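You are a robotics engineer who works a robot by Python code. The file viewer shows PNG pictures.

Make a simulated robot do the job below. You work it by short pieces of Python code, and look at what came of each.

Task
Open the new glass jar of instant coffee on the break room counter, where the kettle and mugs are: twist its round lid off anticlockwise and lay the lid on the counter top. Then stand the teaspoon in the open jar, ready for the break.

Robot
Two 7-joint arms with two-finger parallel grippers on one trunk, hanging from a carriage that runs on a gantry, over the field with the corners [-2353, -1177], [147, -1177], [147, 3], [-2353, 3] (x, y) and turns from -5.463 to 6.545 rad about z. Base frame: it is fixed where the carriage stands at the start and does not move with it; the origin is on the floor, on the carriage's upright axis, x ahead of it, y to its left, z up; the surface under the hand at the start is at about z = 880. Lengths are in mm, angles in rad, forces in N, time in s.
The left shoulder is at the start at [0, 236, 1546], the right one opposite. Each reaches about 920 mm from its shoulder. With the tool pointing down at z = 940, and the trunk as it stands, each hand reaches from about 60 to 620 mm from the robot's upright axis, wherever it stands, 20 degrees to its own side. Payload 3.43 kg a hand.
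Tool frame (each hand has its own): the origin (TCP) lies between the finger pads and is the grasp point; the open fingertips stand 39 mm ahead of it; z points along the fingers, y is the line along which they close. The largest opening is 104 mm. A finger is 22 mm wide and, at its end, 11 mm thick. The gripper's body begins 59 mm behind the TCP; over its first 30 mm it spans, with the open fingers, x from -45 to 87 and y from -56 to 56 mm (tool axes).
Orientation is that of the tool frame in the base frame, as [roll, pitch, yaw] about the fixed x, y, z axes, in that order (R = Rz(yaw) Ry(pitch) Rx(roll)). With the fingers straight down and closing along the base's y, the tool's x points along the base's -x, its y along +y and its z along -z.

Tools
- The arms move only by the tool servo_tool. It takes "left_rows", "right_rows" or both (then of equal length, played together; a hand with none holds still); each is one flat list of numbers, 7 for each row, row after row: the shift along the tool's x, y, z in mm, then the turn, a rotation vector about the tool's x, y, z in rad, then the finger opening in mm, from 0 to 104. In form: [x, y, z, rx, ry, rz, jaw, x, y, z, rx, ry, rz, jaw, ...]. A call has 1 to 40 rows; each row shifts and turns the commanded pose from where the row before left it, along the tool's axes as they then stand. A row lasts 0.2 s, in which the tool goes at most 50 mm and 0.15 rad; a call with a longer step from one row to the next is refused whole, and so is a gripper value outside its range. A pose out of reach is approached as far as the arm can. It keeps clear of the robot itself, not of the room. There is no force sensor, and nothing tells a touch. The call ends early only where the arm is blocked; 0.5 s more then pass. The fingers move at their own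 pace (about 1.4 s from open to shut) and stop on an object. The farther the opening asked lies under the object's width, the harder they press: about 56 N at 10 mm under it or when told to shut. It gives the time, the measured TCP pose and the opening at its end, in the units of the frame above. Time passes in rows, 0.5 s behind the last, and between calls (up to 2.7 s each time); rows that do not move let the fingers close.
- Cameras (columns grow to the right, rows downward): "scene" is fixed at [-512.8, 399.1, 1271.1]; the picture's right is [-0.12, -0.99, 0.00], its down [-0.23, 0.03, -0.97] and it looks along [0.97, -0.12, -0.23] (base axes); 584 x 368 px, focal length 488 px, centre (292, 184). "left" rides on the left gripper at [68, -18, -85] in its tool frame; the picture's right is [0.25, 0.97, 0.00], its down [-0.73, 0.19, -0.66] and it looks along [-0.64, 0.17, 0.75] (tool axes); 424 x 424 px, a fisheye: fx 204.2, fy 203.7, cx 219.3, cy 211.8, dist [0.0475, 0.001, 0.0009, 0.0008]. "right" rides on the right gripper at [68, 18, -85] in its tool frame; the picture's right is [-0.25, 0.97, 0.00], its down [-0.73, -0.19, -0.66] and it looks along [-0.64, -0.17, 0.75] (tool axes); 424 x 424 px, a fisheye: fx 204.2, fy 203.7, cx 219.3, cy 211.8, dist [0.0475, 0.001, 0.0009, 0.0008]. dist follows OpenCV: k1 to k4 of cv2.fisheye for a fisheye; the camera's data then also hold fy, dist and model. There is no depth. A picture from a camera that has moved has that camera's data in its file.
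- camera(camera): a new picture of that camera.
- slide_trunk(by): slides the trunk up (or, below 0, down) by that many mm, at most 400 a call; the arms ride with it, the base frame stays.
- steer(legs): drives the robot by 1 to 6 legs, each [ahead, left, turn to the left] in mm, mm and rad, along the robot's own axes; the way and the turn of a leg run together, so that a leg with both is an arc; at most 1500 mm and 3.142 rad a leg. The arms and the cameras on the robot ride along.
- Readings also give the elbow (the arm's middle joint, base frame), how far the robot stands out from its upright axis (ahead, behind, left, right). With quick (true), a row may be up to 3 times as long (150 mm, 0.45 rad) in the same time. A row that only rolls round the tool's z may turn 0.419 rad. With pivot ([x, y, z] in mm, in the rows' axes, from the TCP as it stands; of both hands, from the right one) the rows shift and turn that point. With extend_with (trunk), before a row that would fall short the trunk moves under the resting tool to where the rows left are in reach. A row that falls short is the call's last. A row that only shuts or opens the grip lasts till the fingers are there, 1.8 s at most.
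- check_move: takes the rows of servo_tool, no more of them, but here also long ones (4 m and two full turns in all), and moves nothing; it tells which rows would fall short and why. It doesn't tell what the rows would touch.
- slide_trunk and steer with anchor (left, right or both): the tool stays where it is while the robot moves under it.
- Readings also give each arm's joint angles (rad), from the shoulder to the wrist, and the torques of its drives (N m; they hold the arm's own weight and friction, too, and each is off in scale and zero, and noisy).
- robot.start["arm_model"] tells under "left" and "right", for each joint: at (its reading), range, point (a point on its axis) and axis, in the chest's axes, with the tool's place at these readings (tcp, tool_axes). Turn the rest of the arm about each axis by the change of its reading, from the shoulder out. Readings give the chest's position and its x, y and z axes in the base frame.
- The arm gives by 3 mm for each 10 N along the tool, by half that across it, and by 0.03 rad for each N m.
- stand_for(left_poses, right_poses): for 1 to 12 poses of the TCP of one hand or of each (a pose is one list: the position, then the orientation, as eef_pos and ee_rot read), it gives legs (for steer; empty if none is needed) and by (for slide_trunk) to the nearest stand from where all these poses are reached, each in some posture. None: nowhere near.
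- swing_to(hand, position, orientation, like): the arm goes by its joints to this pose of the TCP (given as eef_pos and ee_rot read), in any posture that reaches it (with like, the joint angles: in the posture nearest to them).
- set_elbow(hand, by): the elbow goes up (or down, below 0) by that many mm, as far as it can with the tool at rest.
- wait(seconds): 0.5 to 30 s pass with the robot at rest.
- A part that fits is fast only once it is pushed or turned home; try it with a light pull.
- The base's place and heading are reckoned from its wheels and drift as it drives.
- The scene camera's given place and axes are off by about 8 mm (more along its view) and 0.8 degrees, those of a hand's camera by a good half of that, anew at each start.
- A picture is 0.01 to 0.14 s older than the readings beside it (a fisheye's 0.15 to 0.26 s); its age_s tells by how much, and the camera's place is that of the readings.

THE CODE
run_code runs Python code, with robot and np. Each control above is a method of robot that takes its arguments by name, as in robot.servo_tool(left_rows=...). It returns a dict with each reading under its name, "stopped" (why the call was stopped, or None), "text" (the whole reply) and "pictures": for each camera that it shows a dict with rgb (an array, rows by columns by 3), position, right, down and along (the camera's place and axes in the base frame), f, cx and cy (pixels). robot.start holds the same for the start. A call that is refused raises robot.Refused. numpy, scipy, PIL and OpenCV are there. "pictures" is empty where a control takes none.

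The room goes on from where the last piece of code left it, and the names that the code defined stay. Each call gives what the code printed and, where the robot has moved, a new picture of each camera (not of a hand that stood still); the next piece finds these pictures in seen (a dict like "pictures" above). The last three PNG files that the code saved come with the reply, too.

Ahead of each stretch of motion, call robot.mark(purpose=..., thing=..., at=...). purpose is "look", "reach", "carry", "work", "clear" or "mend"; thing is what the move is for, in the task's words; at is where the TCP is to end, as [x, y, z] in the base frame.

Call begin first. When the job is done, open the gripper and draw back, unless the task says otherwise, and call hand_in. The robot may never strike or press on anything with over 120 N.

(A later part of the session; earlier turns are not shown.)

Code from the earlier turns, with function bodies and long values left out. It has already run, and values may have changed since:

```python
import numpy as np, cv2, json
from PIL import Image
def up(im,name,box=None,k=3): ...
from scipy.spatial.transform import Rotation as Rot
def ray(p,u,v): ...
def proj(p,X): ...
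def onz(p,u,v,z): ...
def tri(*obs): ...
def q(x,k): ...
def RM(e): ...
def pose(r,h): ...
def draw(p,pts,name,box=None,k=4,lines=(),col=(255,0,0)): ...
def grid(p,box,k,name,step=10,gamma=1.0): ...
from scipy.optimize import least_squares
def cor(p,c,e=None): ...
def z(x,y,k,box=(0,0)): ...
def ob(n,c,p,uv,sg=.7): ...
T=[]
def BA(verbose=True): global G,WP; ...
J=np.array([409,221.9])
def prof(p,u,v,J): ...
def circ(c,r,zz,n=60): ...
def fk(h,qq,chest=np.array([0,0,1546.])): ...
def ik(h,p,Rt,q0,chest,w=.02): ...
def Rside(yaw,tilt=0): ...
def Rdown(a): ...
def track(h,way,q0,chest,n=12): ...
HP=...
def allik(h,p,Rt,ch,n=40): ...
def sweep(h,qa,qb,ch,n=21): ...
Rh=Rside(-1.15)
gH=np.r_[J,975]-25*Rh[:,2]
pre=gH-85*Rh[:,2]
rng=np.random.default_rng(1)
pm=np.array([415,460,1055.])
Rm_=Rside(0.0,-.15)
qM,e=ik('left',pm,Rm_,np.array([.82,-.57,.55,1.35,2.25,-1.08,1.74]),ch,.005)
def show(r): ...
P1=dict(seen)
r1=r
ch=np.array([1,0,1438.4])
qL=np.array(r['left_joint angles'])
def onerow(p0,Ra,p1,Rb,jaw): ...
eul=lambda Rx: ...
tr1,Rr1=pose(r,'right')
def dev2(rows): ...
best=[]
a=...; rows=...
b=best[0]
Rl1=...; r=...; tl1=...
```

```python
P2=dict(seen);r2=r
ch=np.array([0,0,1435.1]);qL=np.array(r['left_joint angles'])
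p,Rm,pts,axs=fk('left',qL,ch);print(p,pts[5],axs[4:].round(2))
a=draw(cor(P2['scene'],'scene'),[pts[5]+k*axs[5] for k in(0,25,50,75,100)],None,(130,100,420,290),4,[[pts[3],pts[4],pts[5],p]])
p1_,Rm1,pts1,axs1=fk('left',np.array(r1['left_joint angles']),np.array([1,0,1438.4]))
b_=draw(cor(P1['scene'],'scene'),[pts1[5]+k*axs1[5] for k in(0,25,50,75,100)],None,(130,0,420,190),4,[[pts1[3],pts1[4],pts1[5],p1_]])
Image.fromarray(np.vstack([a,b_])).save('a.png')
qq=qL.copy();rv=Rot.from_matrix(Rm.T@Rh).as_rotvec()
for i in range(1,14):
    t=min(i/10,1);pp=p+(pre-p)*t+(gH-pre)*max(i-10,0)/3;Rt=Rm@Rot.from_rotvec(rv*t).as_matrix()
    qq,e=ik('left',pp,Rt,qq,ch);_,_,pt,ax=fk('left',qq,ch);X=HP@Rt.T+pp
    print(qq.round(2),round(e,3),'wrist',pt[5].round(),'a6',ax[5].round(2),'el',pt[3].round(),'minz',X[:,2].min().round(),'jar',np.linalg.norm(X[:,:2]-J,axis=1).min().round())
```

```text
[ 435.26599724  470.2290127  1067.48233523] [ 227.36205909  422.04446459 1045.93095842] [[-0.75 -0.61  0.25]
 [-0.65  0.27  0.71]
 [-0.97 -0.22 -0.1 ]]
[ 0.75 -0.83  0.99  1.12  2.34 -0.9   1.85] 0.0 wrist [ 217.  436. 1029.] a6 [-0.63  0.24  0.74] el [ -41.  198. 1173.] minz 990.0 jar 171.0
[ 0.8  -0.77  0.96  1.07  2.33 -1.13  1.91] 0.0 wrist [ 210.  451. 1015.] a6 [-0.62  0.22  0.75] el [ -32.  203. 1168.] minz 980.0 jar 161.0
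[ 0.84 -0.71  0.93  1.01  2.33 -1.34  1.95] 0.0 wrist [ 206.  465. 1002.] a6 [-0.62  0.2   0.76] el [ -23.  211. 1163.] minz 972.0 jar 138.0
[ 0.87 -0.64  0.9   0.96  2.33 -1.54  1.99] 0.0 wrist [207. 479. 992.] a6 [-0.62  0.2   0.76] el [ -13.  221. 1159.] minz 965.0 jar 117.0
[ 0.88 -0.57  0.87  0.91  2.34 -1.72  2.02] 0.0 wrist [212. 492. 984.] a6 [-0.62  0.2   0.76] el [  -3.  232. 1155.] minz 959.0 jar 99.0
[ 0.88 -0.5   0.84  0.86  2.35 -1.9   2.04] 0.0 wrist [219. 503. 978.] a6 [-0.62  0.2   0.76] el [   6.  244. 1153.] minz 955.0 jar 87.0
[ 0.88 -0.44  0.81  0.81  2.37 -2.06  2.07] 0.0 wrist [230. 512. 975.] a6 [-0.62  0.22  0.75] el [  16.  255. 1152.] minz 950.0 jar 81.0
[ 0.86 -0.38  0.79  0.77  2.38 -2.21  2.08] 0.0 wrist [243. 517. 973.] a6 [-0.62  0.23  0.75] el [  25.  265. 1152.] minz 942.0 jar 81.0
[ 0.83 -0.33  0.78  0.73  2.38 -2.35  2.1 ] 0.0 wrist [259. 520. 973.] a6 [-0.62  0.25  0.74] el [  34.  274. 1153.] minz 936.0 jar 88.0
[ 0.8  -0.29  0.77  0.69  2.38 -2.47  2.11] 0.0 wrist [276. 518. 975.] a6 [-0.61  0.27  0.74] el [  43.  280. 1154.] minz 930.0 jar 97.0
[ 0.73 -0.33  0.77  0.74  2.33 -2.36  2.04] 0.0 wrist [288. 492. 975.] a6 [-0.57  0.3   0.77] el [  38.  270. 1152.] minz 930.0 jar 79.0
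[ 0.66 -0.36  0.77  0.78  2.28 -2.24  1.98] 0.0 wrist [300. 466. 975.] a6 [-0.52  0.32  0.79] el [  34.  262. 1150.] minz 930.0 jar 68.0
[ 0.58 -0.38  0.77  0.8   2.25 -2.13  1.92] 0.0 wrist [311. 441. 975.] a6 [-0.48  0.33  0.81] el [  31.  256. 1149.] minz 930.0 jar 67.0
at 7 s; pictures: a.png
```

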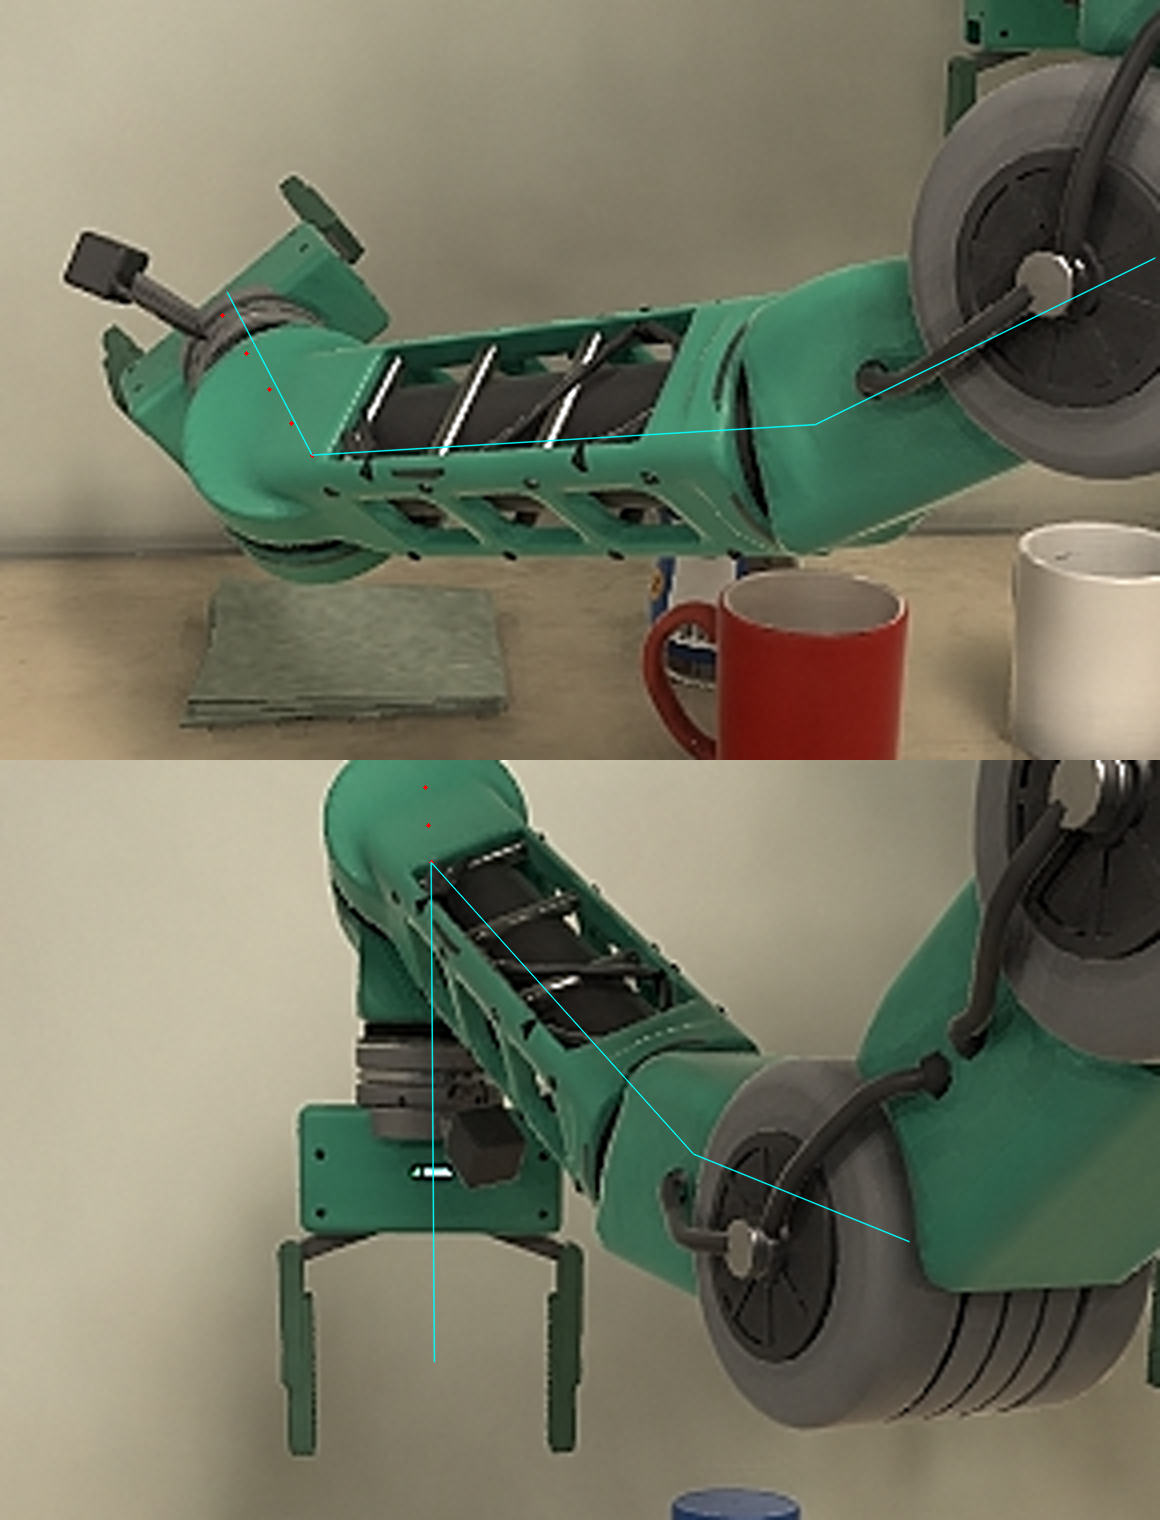

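```python
def ease(n):
    v=np.minimum(np.minimum(np.arange(n)+.7,n-np.arange(n)-.3),2.5); return np.cumsum(v)/v.sum()
def seg(p0,Ra,p1,Rb,j0,j1,n,e=True):
    rv=Rot.from_matrix(Ra.T@Rb).as_rotvec();ts=ease(n) if e else np.arange(1,n+1)/n
    return [(np.array(p0)+(np.array(p1)-np.array(p0))*t,Ra@Rot.from_rotvec(rv*t).as_matrix(),j1) for t in ts]
def torows(p0,Ra,path):
    rows=[]
    for p,Rb,j in path:
        rows+=onerow(p0,Ra,p,Rb,float(j));p0,Ra=np.array(p),Rb
    return [float(x) for x in rows]
CMD={'left':pose(r,'left'),'right':pose(r,'right')}
def go(left=None,right=None,check=True,dry=False,meas=True,**kw):
    global r
    args={}
    if left and right:
        n=max(len(left),len(right));left=left+[left[-1]]*(n-len(left));right=right+[right[-1]]*(n-len(right))
    for h,pa in(('left',left),('right',right)):
        if pa: args[h+'_rows']=torows(*(pose(r,h) if meas else CMD[h]),pa)
    if check or dry:
        t=robot.check_move(**args)['text'];print(t)
        if dry or 'every row is in reach' not in t: return None
    r=robot.servo_tool(**args,**kw)
    for h,pa in(('left',left),('right',right)):
        if pa:
            CMD[h]=pa[-1][:2];p,Rm=pose(r,h);print(h,'err',(p-pa[-1][0]).round(1),Rot.from_matrix(Rm@pa[-1][1].T).as_rotvec().round(3))
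    show(r);return r
robot.mark(purpose='reach',thing='jar of instant coffee and its lid',at=gH.round(0).tolist())
go(left=seg(*pose(r,'left'),pre,Rh,104,104,15),right=seg(*pose(r,'right'),np.r_[J,1125],Rdown(.3),104,88,15))
```

```text
every row is in reach
left err [-0.1  0.8 -0.7] [0.003 0.005 0.002]
right err [0.4 0.4 0.3] [-0.001  0.002 -0.003]
stopped None t 10.1 chest [-0.2, -0.7, 1435.1]
left [364.0, 323.1, 974.3] [2.571, -1.565, -0.577] 104.1 q [0.798, -0.279, 0.749, 0.709, 2.379, -2.471, 2.115] tq [-0.49, 10.47, 12.44, 8.48, 1.01, 0.61, -0.03] el [44.2, 280.5, 1154.8]
right [409.4, 222.3, 1125.3] [-3.141, -0.002, -2.845] 87.9 q [-0.843, 0.84, -0.147, 1.272, 2.093, 2.585, 2.635] tq [3.72, 34.01, 17.97, 9.7, -0.2, 0.26, 0.35] el [168.9, -49.1, 1230.7]
at 10 s; pictures: scene, right, left
```

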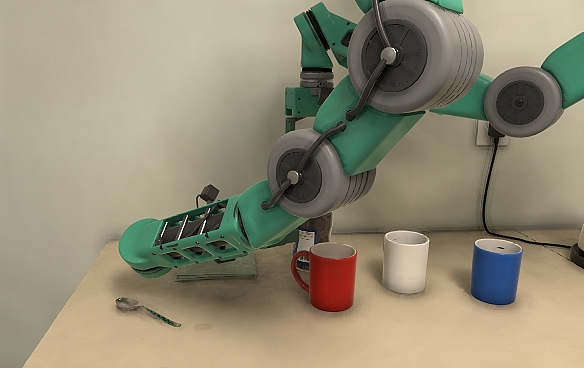

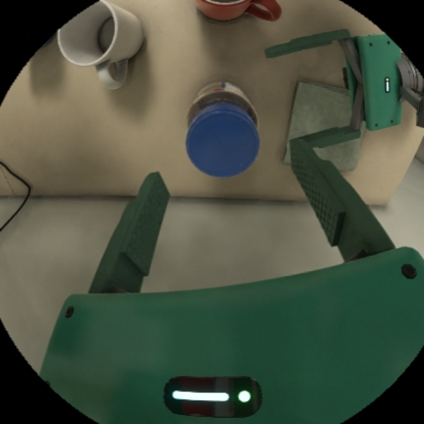

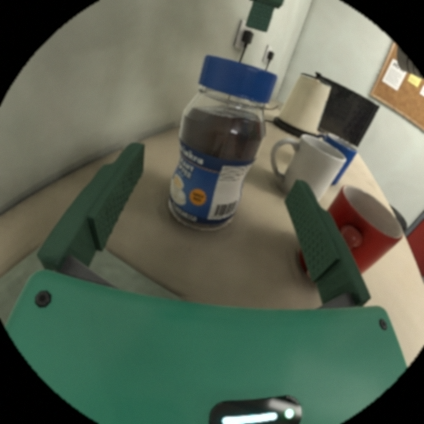

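```python
P3=dict(seen);r3=r
ls=[circ(J,32,1044),circ(J,32,1019),circ(J,39.5,985),circ(J,39.5,885)]
draw(cor(P3['left'],'left'),[],'a.png',(140,0,320,240),5,ls)
tr3,Rr3=pose(r,'right');tl3,Rl3=pose(r,'left')
tp=np.array([[x,y*sg,G[2]] for x in(-G[0],G[0]) for y in (G[1],) for sg in(1,-1)],float)
tp2=tp.copy();tp2[:,1]-=8*np.sign(tp2[:,1])
draw(cor(P3['right'],'right'),np.r_[tp@Rl3.T+tl3,tp2@Rr3.T+tr3],'b.png',(130,20,400,220),6,ls)
```

```text
at 10 s; pictures: a.png, b.png
```

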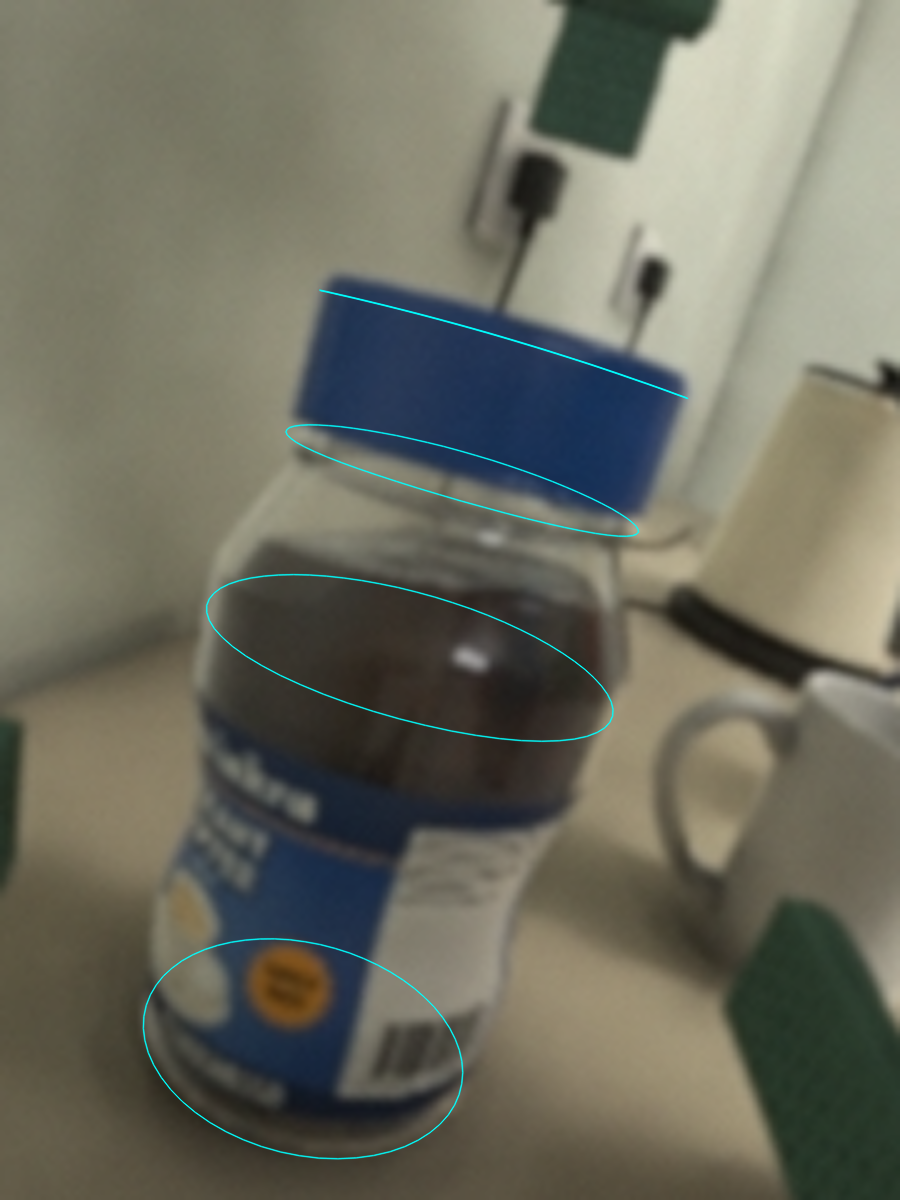

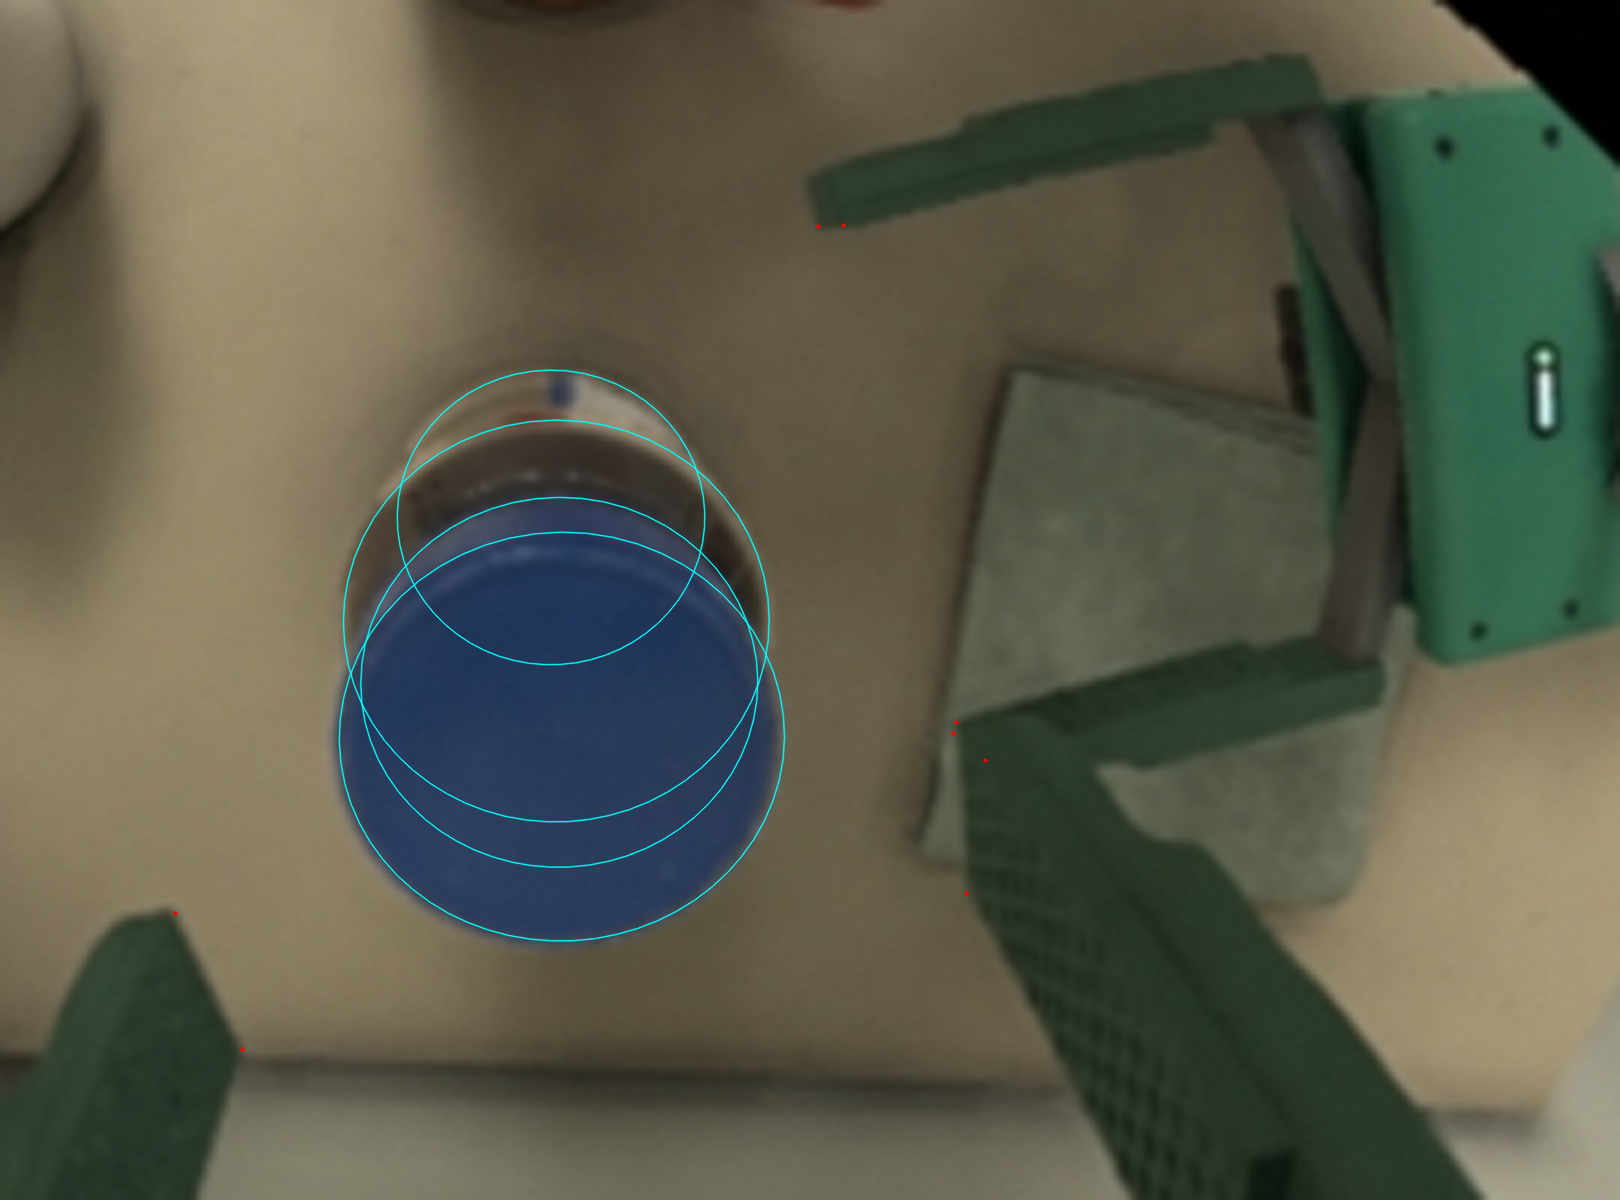

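```python
L3,R3=P3['left'],P3['right']
bl=(140,0);br=(130,20)
ob('lid','left',L3,proj(cor(L3,'left'),np.r_[J,1044])[0]+np.array([4,-15])/5,.5)
ob('lid','right',R3,proj(cor(R3,'right'),np.r_[J,1044])[0]+np.array([-6,5])/6,.4)
ob('c1','right',R3,z(1012,368,6,br),1);ob('c4','right',R3,z(920,855,6,br),1);ob('c3','right',R3,z(1345,895,6,br),1.2)
for uv,f in(((1444,148),lambda g:np.array([g[4],g[5],g[6]])),((1479,631),lambda g:np.array([g[4],-g[5],g[6]]))):
    T.append(('right',R3,(tl3,Rl3),f,z(*uv,6,br),.7))
T.append(('right',R3,(tl3,Rl3),lambda g:np.array([-g[0],g[1],g[2]]),z(818,229,6,br),1))
for uv,sx in(((531,130),-1),((634,158),1)):
    print(proj(cor(L3,'left'),tr3+Rr3@np.array([sx*G[0],-(G[1]-8),G[2]])),z(*uv,5,bl))
    T.append(('left',L3,(tr3,Rr3),lambda g,sx=sx:np.array([sx*g[0],-(g[1]-8),g[2]]),z(*uv,5,bl),.8))
BA()
grid(P1['left'],(170,0,380,210),6,'a.png')
```

```text
[[243.39131671  26.51884053]] (245.8, 25.6)
[[263.40769305  32.48458647]] (266.4, 31.2)
scene [8.9 1.7 0.2] [-0.18  0.62 -1.07]
left [ 0.2 -3.8  2.6] [-0.12 -0.04 -0.01]
right [-4.   2.2  0.4] [-0.21  0.15 -0.04]
g [ 10.3  53.2  38.1 -31.1  23.8  47.1 -69.7] cost 28.258339233883394
lid [ 409.4  221.2 1045.9] [0.4 0.4 0.7]
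htip [184.6 465.2 880.6] [2.  1.2 2.4]
bowl [256.9 557.5 887.2] [2.2 1.7 2.6]
stain [183.  430.6 877.8] [1.6 1.  2.1]
c1 [357.1 336.5 886.3] [1.8 1.3 2.5]
c2 [349.8 489.2 880.2] [2.9 1.7 2.7]
c3 [492.6 483.4 898.9] [2.8 2.1 3. ]
c4 [500.2 337.8 886.2] [2.2 1.6 2.9]
red [243.8 215.  973.6] [2.5 1.4 1.8]
white [294.2  68.4 974.8] [2.9 1.9 1.9]
cable [ 566.7 -248.3  884.1] [4.7 4.1 4.1]
plug [ 572.6 -247.2 1109.3] [3.  3.8 2.9]
sock1 [ 591.1 -207.9 1099.4] [2.6 2.9 2.5]
sock2 [ 592.8 -205.8 1181.7] [2.7 3.1 2.1]
sock3 [ 591.3 -290.3 1181.3] [3.3 4.3 2.7]
('c3', 'right', array([ 1.2, -2.1]))
('red', 'left', array([-1.6, -0.3]))
(array([ 10., -53., -31.]), 'left', array([1.4, 0.2]))
(array([-10., -45.,  38.]), 'left', array([-1.7, -0.1]))
(array([ 10., -45.,  38.]), 'left', array([-2.3,  0.3]))
at 10 s; pictures: a.png
```

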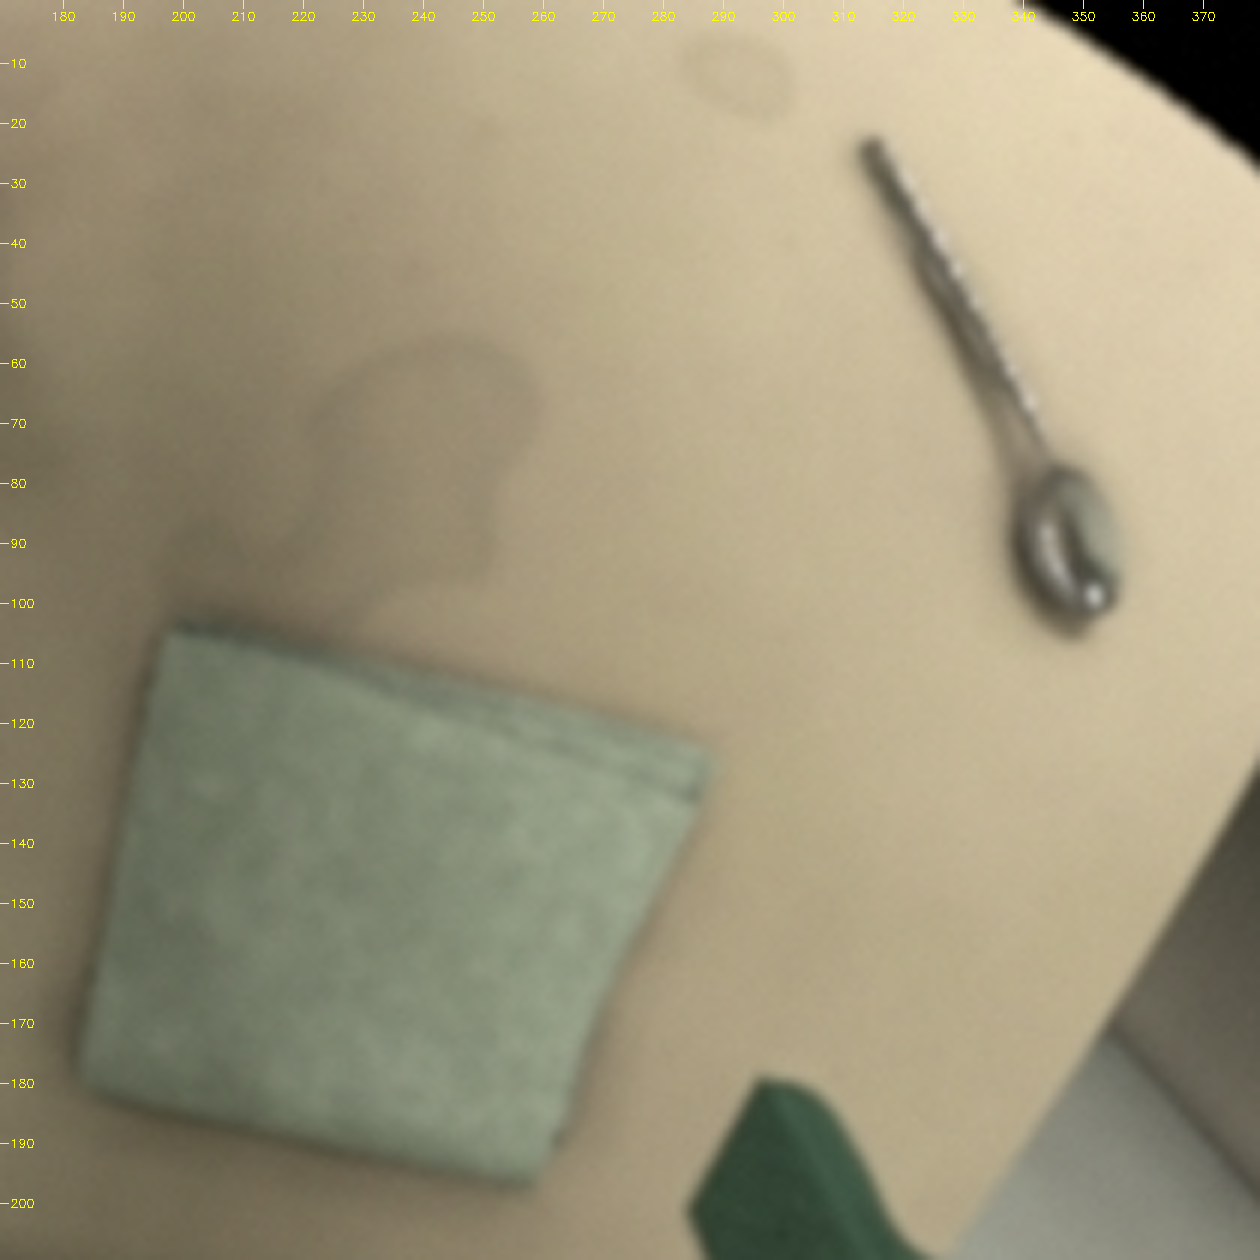

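```python
J=np.array([409.4,221.2])
gH=np.r_[J,975]-15*Rh[:,2]
gR=np.r_[J,1063.]
robot.mark(purpose='reach',thing='jar of instant coffee and its lid',at=gH.round(0).tolist())
lp=seg(*pose(r,'left'),gH,Rh,104,104,7);rp=seg(*pose(r,'right'),gR,Rdown(.2),88,88,7)
lp+=[lp[-1],(gH,Rh,66)]
go(left=lp,right=rp)
```

```text
every row is in reach
left err [-0.6 -0.4  1. ] [ 0.001 -0.001 -0.   ]
right err [-0.2 -0.3 -1.3] [0.006 0.005 0.007]
stopped None t 13.2 chest [-0.0, -0.5, 1435.2]
left [402.7, 234.5, 976.0] [-1.75, -1.569, -2.542] 79.6 q [0.553, -0.374, 0.742, 0.826, 2.234, -2.093, 1.901] tq [-1.05, 8.78, 11.8, 8.41, 1.07, 0.18, -0.1] el [30.4, 253.8, 1147.2]
right [409.2, 220.9, 1061.7] [3.135, -0.004, -2.935] 87.9 q [-0.84, 0.805, -0.192, 1.222, 2.293, 2.32, 2.92] tq [3.39, 33.49, 17.78, 10.02, -0.24, 0.31, 0.28] el [160.0, -56.6, 1213.7]
at 13 s; pictures: scene, right, left
```

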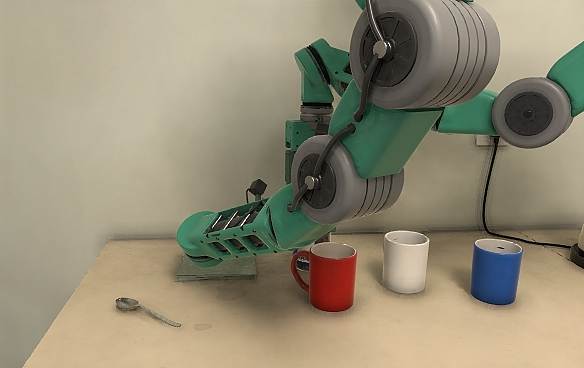

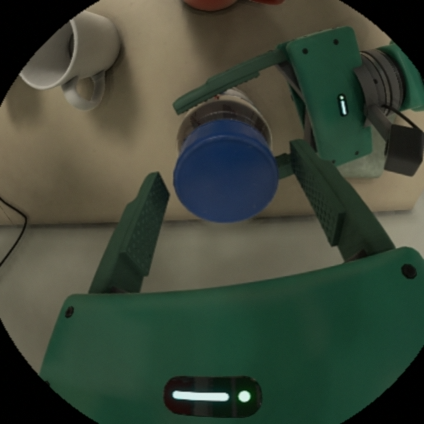

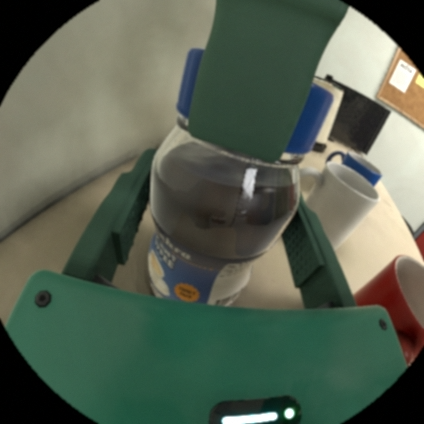

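```python
P4=dict(seen);r4=r
def fingerlines(t,Rm,w):
    out=[]
    for sg in(1,-1):
        y=sg*(w/2+1.2)
        out.append(np.array([[G[0],y,-30],[G[0],y,G[2]],[-G[0],y,G[2]],[-G[0],y,-30]])@Rm.T+t)
    return out
def dense(l,n=10): l=np.array(l); return np.vstack([np.linspace(l[i],l[i+1],n) for i in range(len(l)-1)])
ls=[circ(J,32,1046),circ(J,32,1021)]
fl=[dense(l) for l in fingerlines(*pose(r,'right'),88)]
draw(cor(P4['right'],'right'),[],'a.png',(120,70,330,260),6,ls+fl)
draw(cor(P4['left'],'left'),[],'b.png',(140,0,370,200),5,ls+fl)
def lidfit(p,zt,r0=32,c0=None,arc=None):
    pc=cor(p,'right');im=np.asarray(p['rgb']).astype(np.float32)
    bl=im[...,2]-im[...,0]
    c0=J if c0 is None else c0;pts=[]
    c_px=proj(pc,np.r_[c0,zt])[0]
    from scipy.ndimage import map_coordinates
    for a in np.linspace(0,2*np.pi,120,endpoint=False):
        d=np.array([np.cos(a),np.sin(a)])
        if d@(np.array(pc['position'][:2])-c0)>0.15*np.linalg.norm(np.array(pc['position'][:2])-c0): continue
        rr=np.linspace(r0-6,r0+6,61);X=np.c_[c0+rr[:,None]*d,np.full(61,zt)];uv=proj(pc,X)
        v=map_coordinates(bl,[uv[:,1],uv[:,0]],order=1);hi,lo=v[:8].mean(),v[-8:].mean()
        if hi-lo<25: continue
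        k=np.argmax(v<(hi+lo)/2);pts.append(X[k,:2])
    pts=np.array(pts)
    so=least_squares(lambda x:np.linalg.norm(pts-x[:2],axis=1)-x[2],np.r_[c0,r0],loss='soft_l1',f_scale=.3)
    return so.x.round(2),len(pts)
print(lidfit(P3['right'],1045.5),lidfit(P4['right'],1045.5))
```

```text
(array([409.68, 221.29,  31.56]), 66) (array([409.24, 221.17,  31.66]), 66)
at 13 s; pictures: a.png, b.png
```

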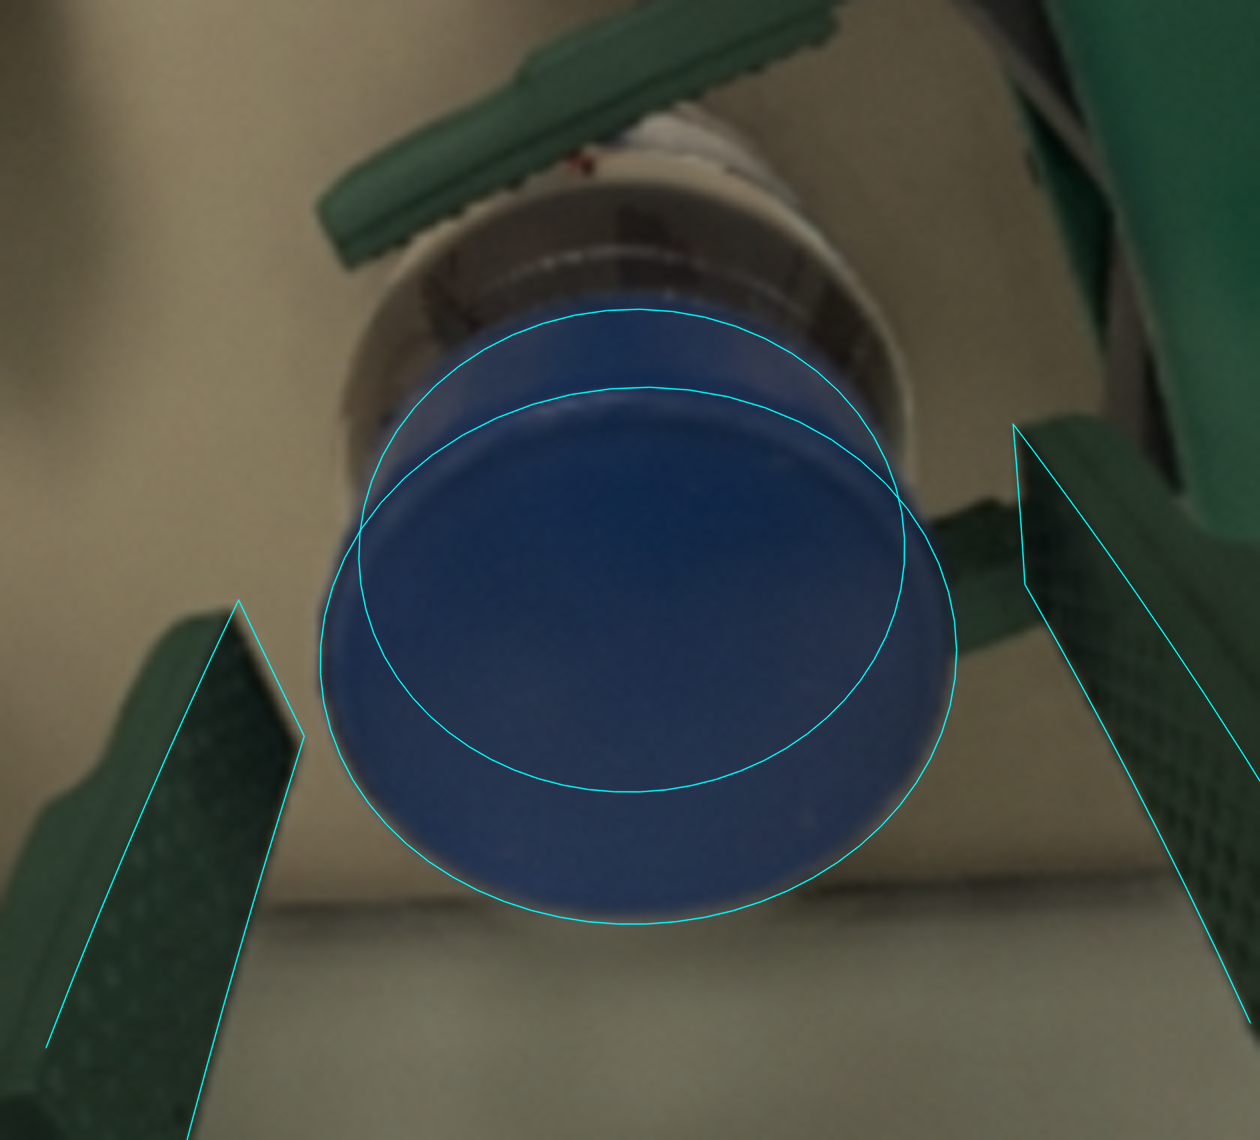

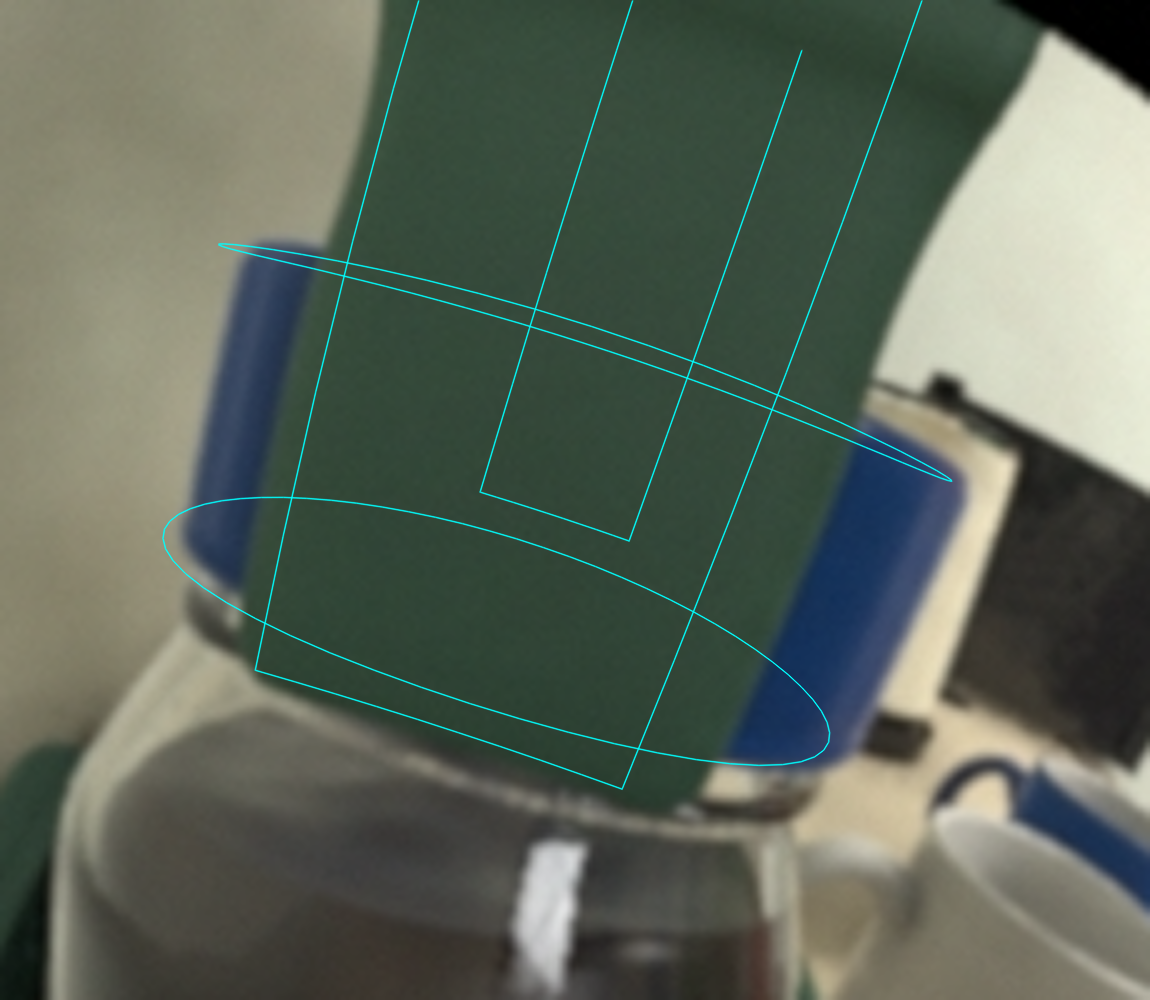

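```python
robot.mark(purpose='work',thing='round lid of the jar',at=[409,221,1064])
rows=[0,0,0,0,0,0,50]
for a in [.05,.08,.11]+[.14]*9+[.1]:
    rows+=[0,0,-.5*a,0,0,-a,50]
r=robot.servo_tool(right_rows=rows);show(r)
P5=dict(r['pictures']);print(list(P5))
P5['left']=robot.camera(camera='left')['pictures']['left']
Image.fromarray(np.hstack([grid(P4['left'],(110,20,350,320),3,None,20),grid(P5['left'],(110,20,350,320),3,None,20)])).save('a.png')
```

```text
stopped None t 17.5 chest [-0.1, -0.7, 1435.2]
left [402.6, 234.1, 976.0] [-1.993, -1.567, -2.298] 79.6 q [0.553, -0.375, 0.742, 0.827, 2.232, -2.089, 1.901] tq [-0.4, 8.96, 12.09, 8.06, 0.82, 0.26, -0.08] el [29.5, 255.5, 1150.9]
right [409.6, 221.8, 1062.5] [-3.142, -0.001, -1.34] 65.2 q [-0.843, 0.773, -0.122, 1.183, 2.285, 2.323, 1.328] tq [3.88, 33.62, 18.3, 9.96, -0.33, 0.33, 0.23] el [158.7, -53.3, 1213.1]
[]
at 18 s; pictures: scene, right, left, a.png
```

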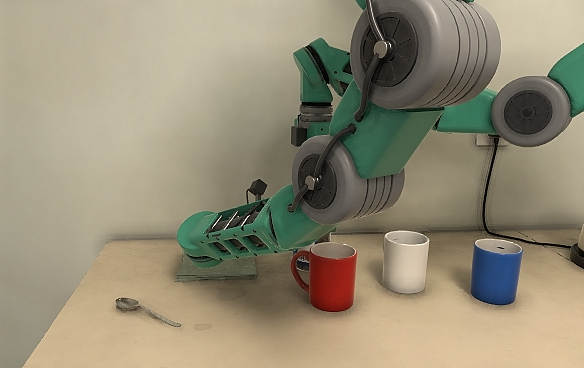

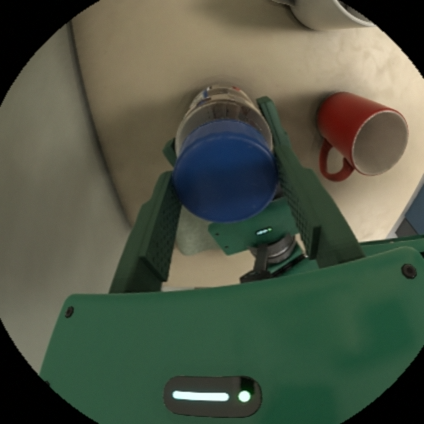

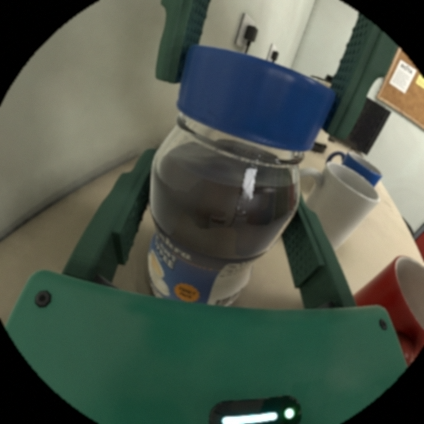

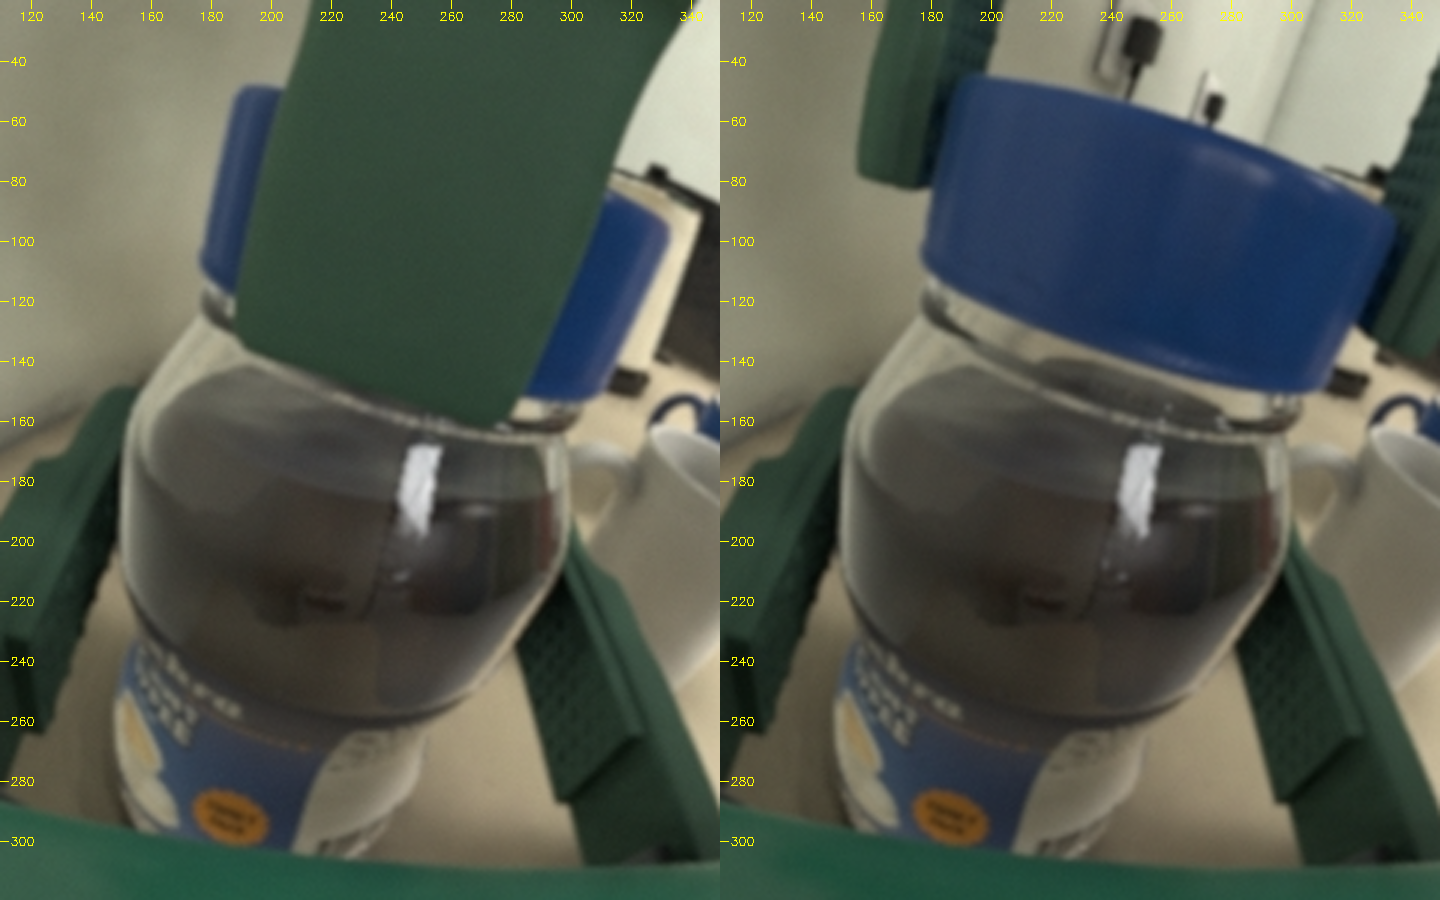

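```python
robot.mark(purpose='work',thing='round lid of the jar',at=[409,221,1067])
rows=[]
for a in [.08,.12]+[.148]*26+[.1,.05]:
    rows+=[0,0,-.8*a,0,0,-a,50]
t=robot.check_move(right_rows=rows)['text'];print(t)
if 'every row' in t:
    r=robot.servo_tool(right_rows=rows);show(r)
    P6={'left':robot.camera(camera='left')['pictures']['left']}
    Image.fromarray(np.hstack([grid(P5['left'],(110,20,350,320),3,None,20),grid(P6['left'],(110,20,350,320),3,None,20)])).save('a.png')
```

```text
every row is in reach
stopped None t 23.9 chest [-0.9, 0.0, 1430.9]
left [402.4, 234.5, 976.0] [-2.452, -1.568, -1.843] 79.6 q [0.555, -0.394, 0.775, 0.822, 2.232, -2.093, 1.909] tq [-0.37, 9.32, 11.84, 8.04, 1.09, 0.27, 0.01] el [27.6, 253.1, 1144.5]
right [409.6, 220.3, 1066.2] [3.138, -0.002, 2.862] 65.2 q [-0.84, 0.661, 0.126, 1.051, 2.29, 2.325, -2.88] tq [3.19, 33.27, 18.87, 10.1, -0.21, 0.24, 0.37] el [160.4, -57.4, 1217.8]
at 24 s; pictures: scene, right, left, a.png
```

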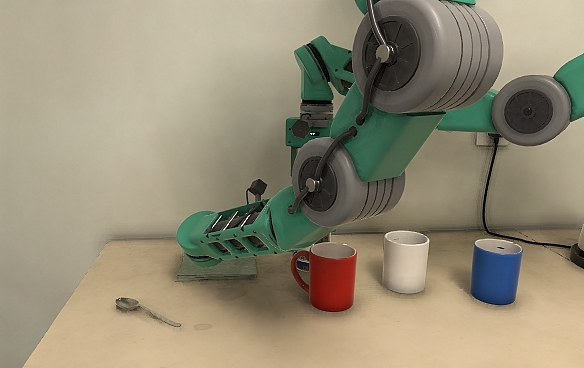

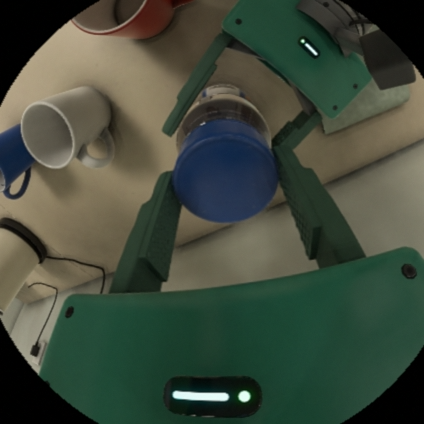

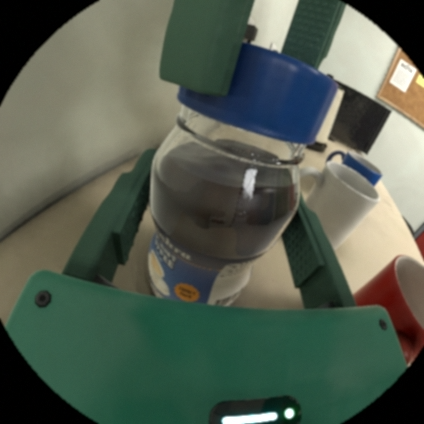

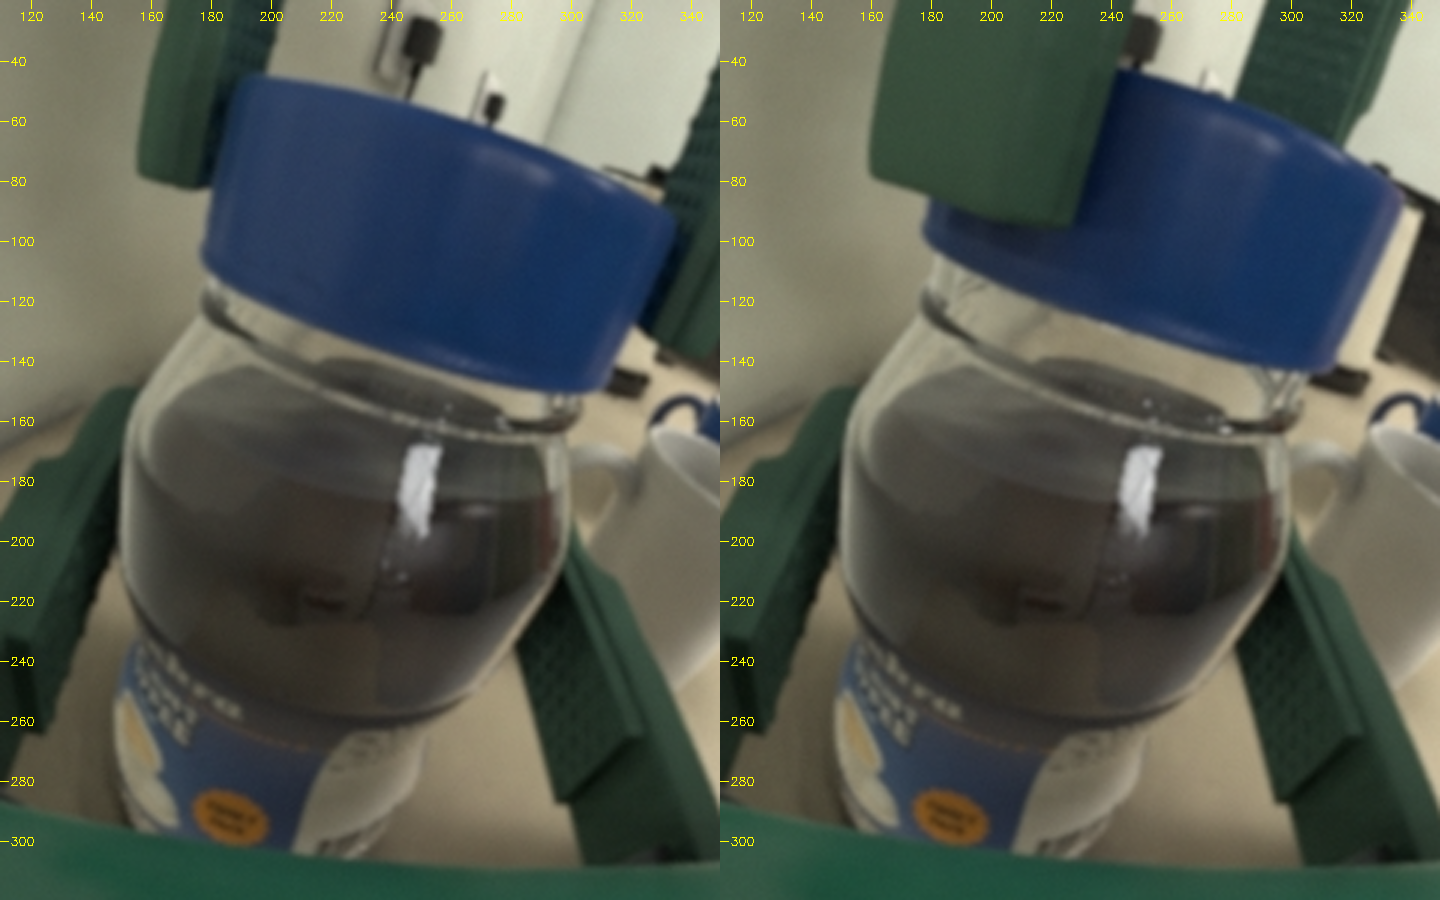

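```python
robot.mark(purpose='work',thing='round lid of the jar',at=[409,221,1071])
r=robot.servo_tool(right_rows=[0,0,-2.5,0,0,0,50]*2);show(r)
P7={'left':robot.camera(camera='left')['pictures']['left']}
Image.fromarray(np.hstack([grid(P6['left'],(110,20,350,320),3,None,20),grid(P7['left'],(110,20,350,320),3,None,20)])).save('a.png')
```

```text
stopped None t 24.6 chest [-0.9, 0.0, 1430.9]
left [402.4, 234.5, 976.0] [-2.464, -1.566, -1.827] 79.6 q [0.555, -0.394, 0.775, 0.822, 2.232, -2.093, 1.909] tq [-0.49, 8.86, 12.06, 8.51, 1.08, 0.39, 0.02] el [27.6, 253.1, 1144.5]
right [408.9, 221.2, 1070.3] [3.139, -0.006, 2.86] 65.2 q [-0.84, 0.661, 0.134, 1.052, 2.278, 2.342, -2.89] tq [3.22, 34.16, 18.39, 9.14, -0.31, 0.42, 0.27] el [163.1, -56.2, 1216.1]
at 25 s; pictures: scene, right, a.png
```

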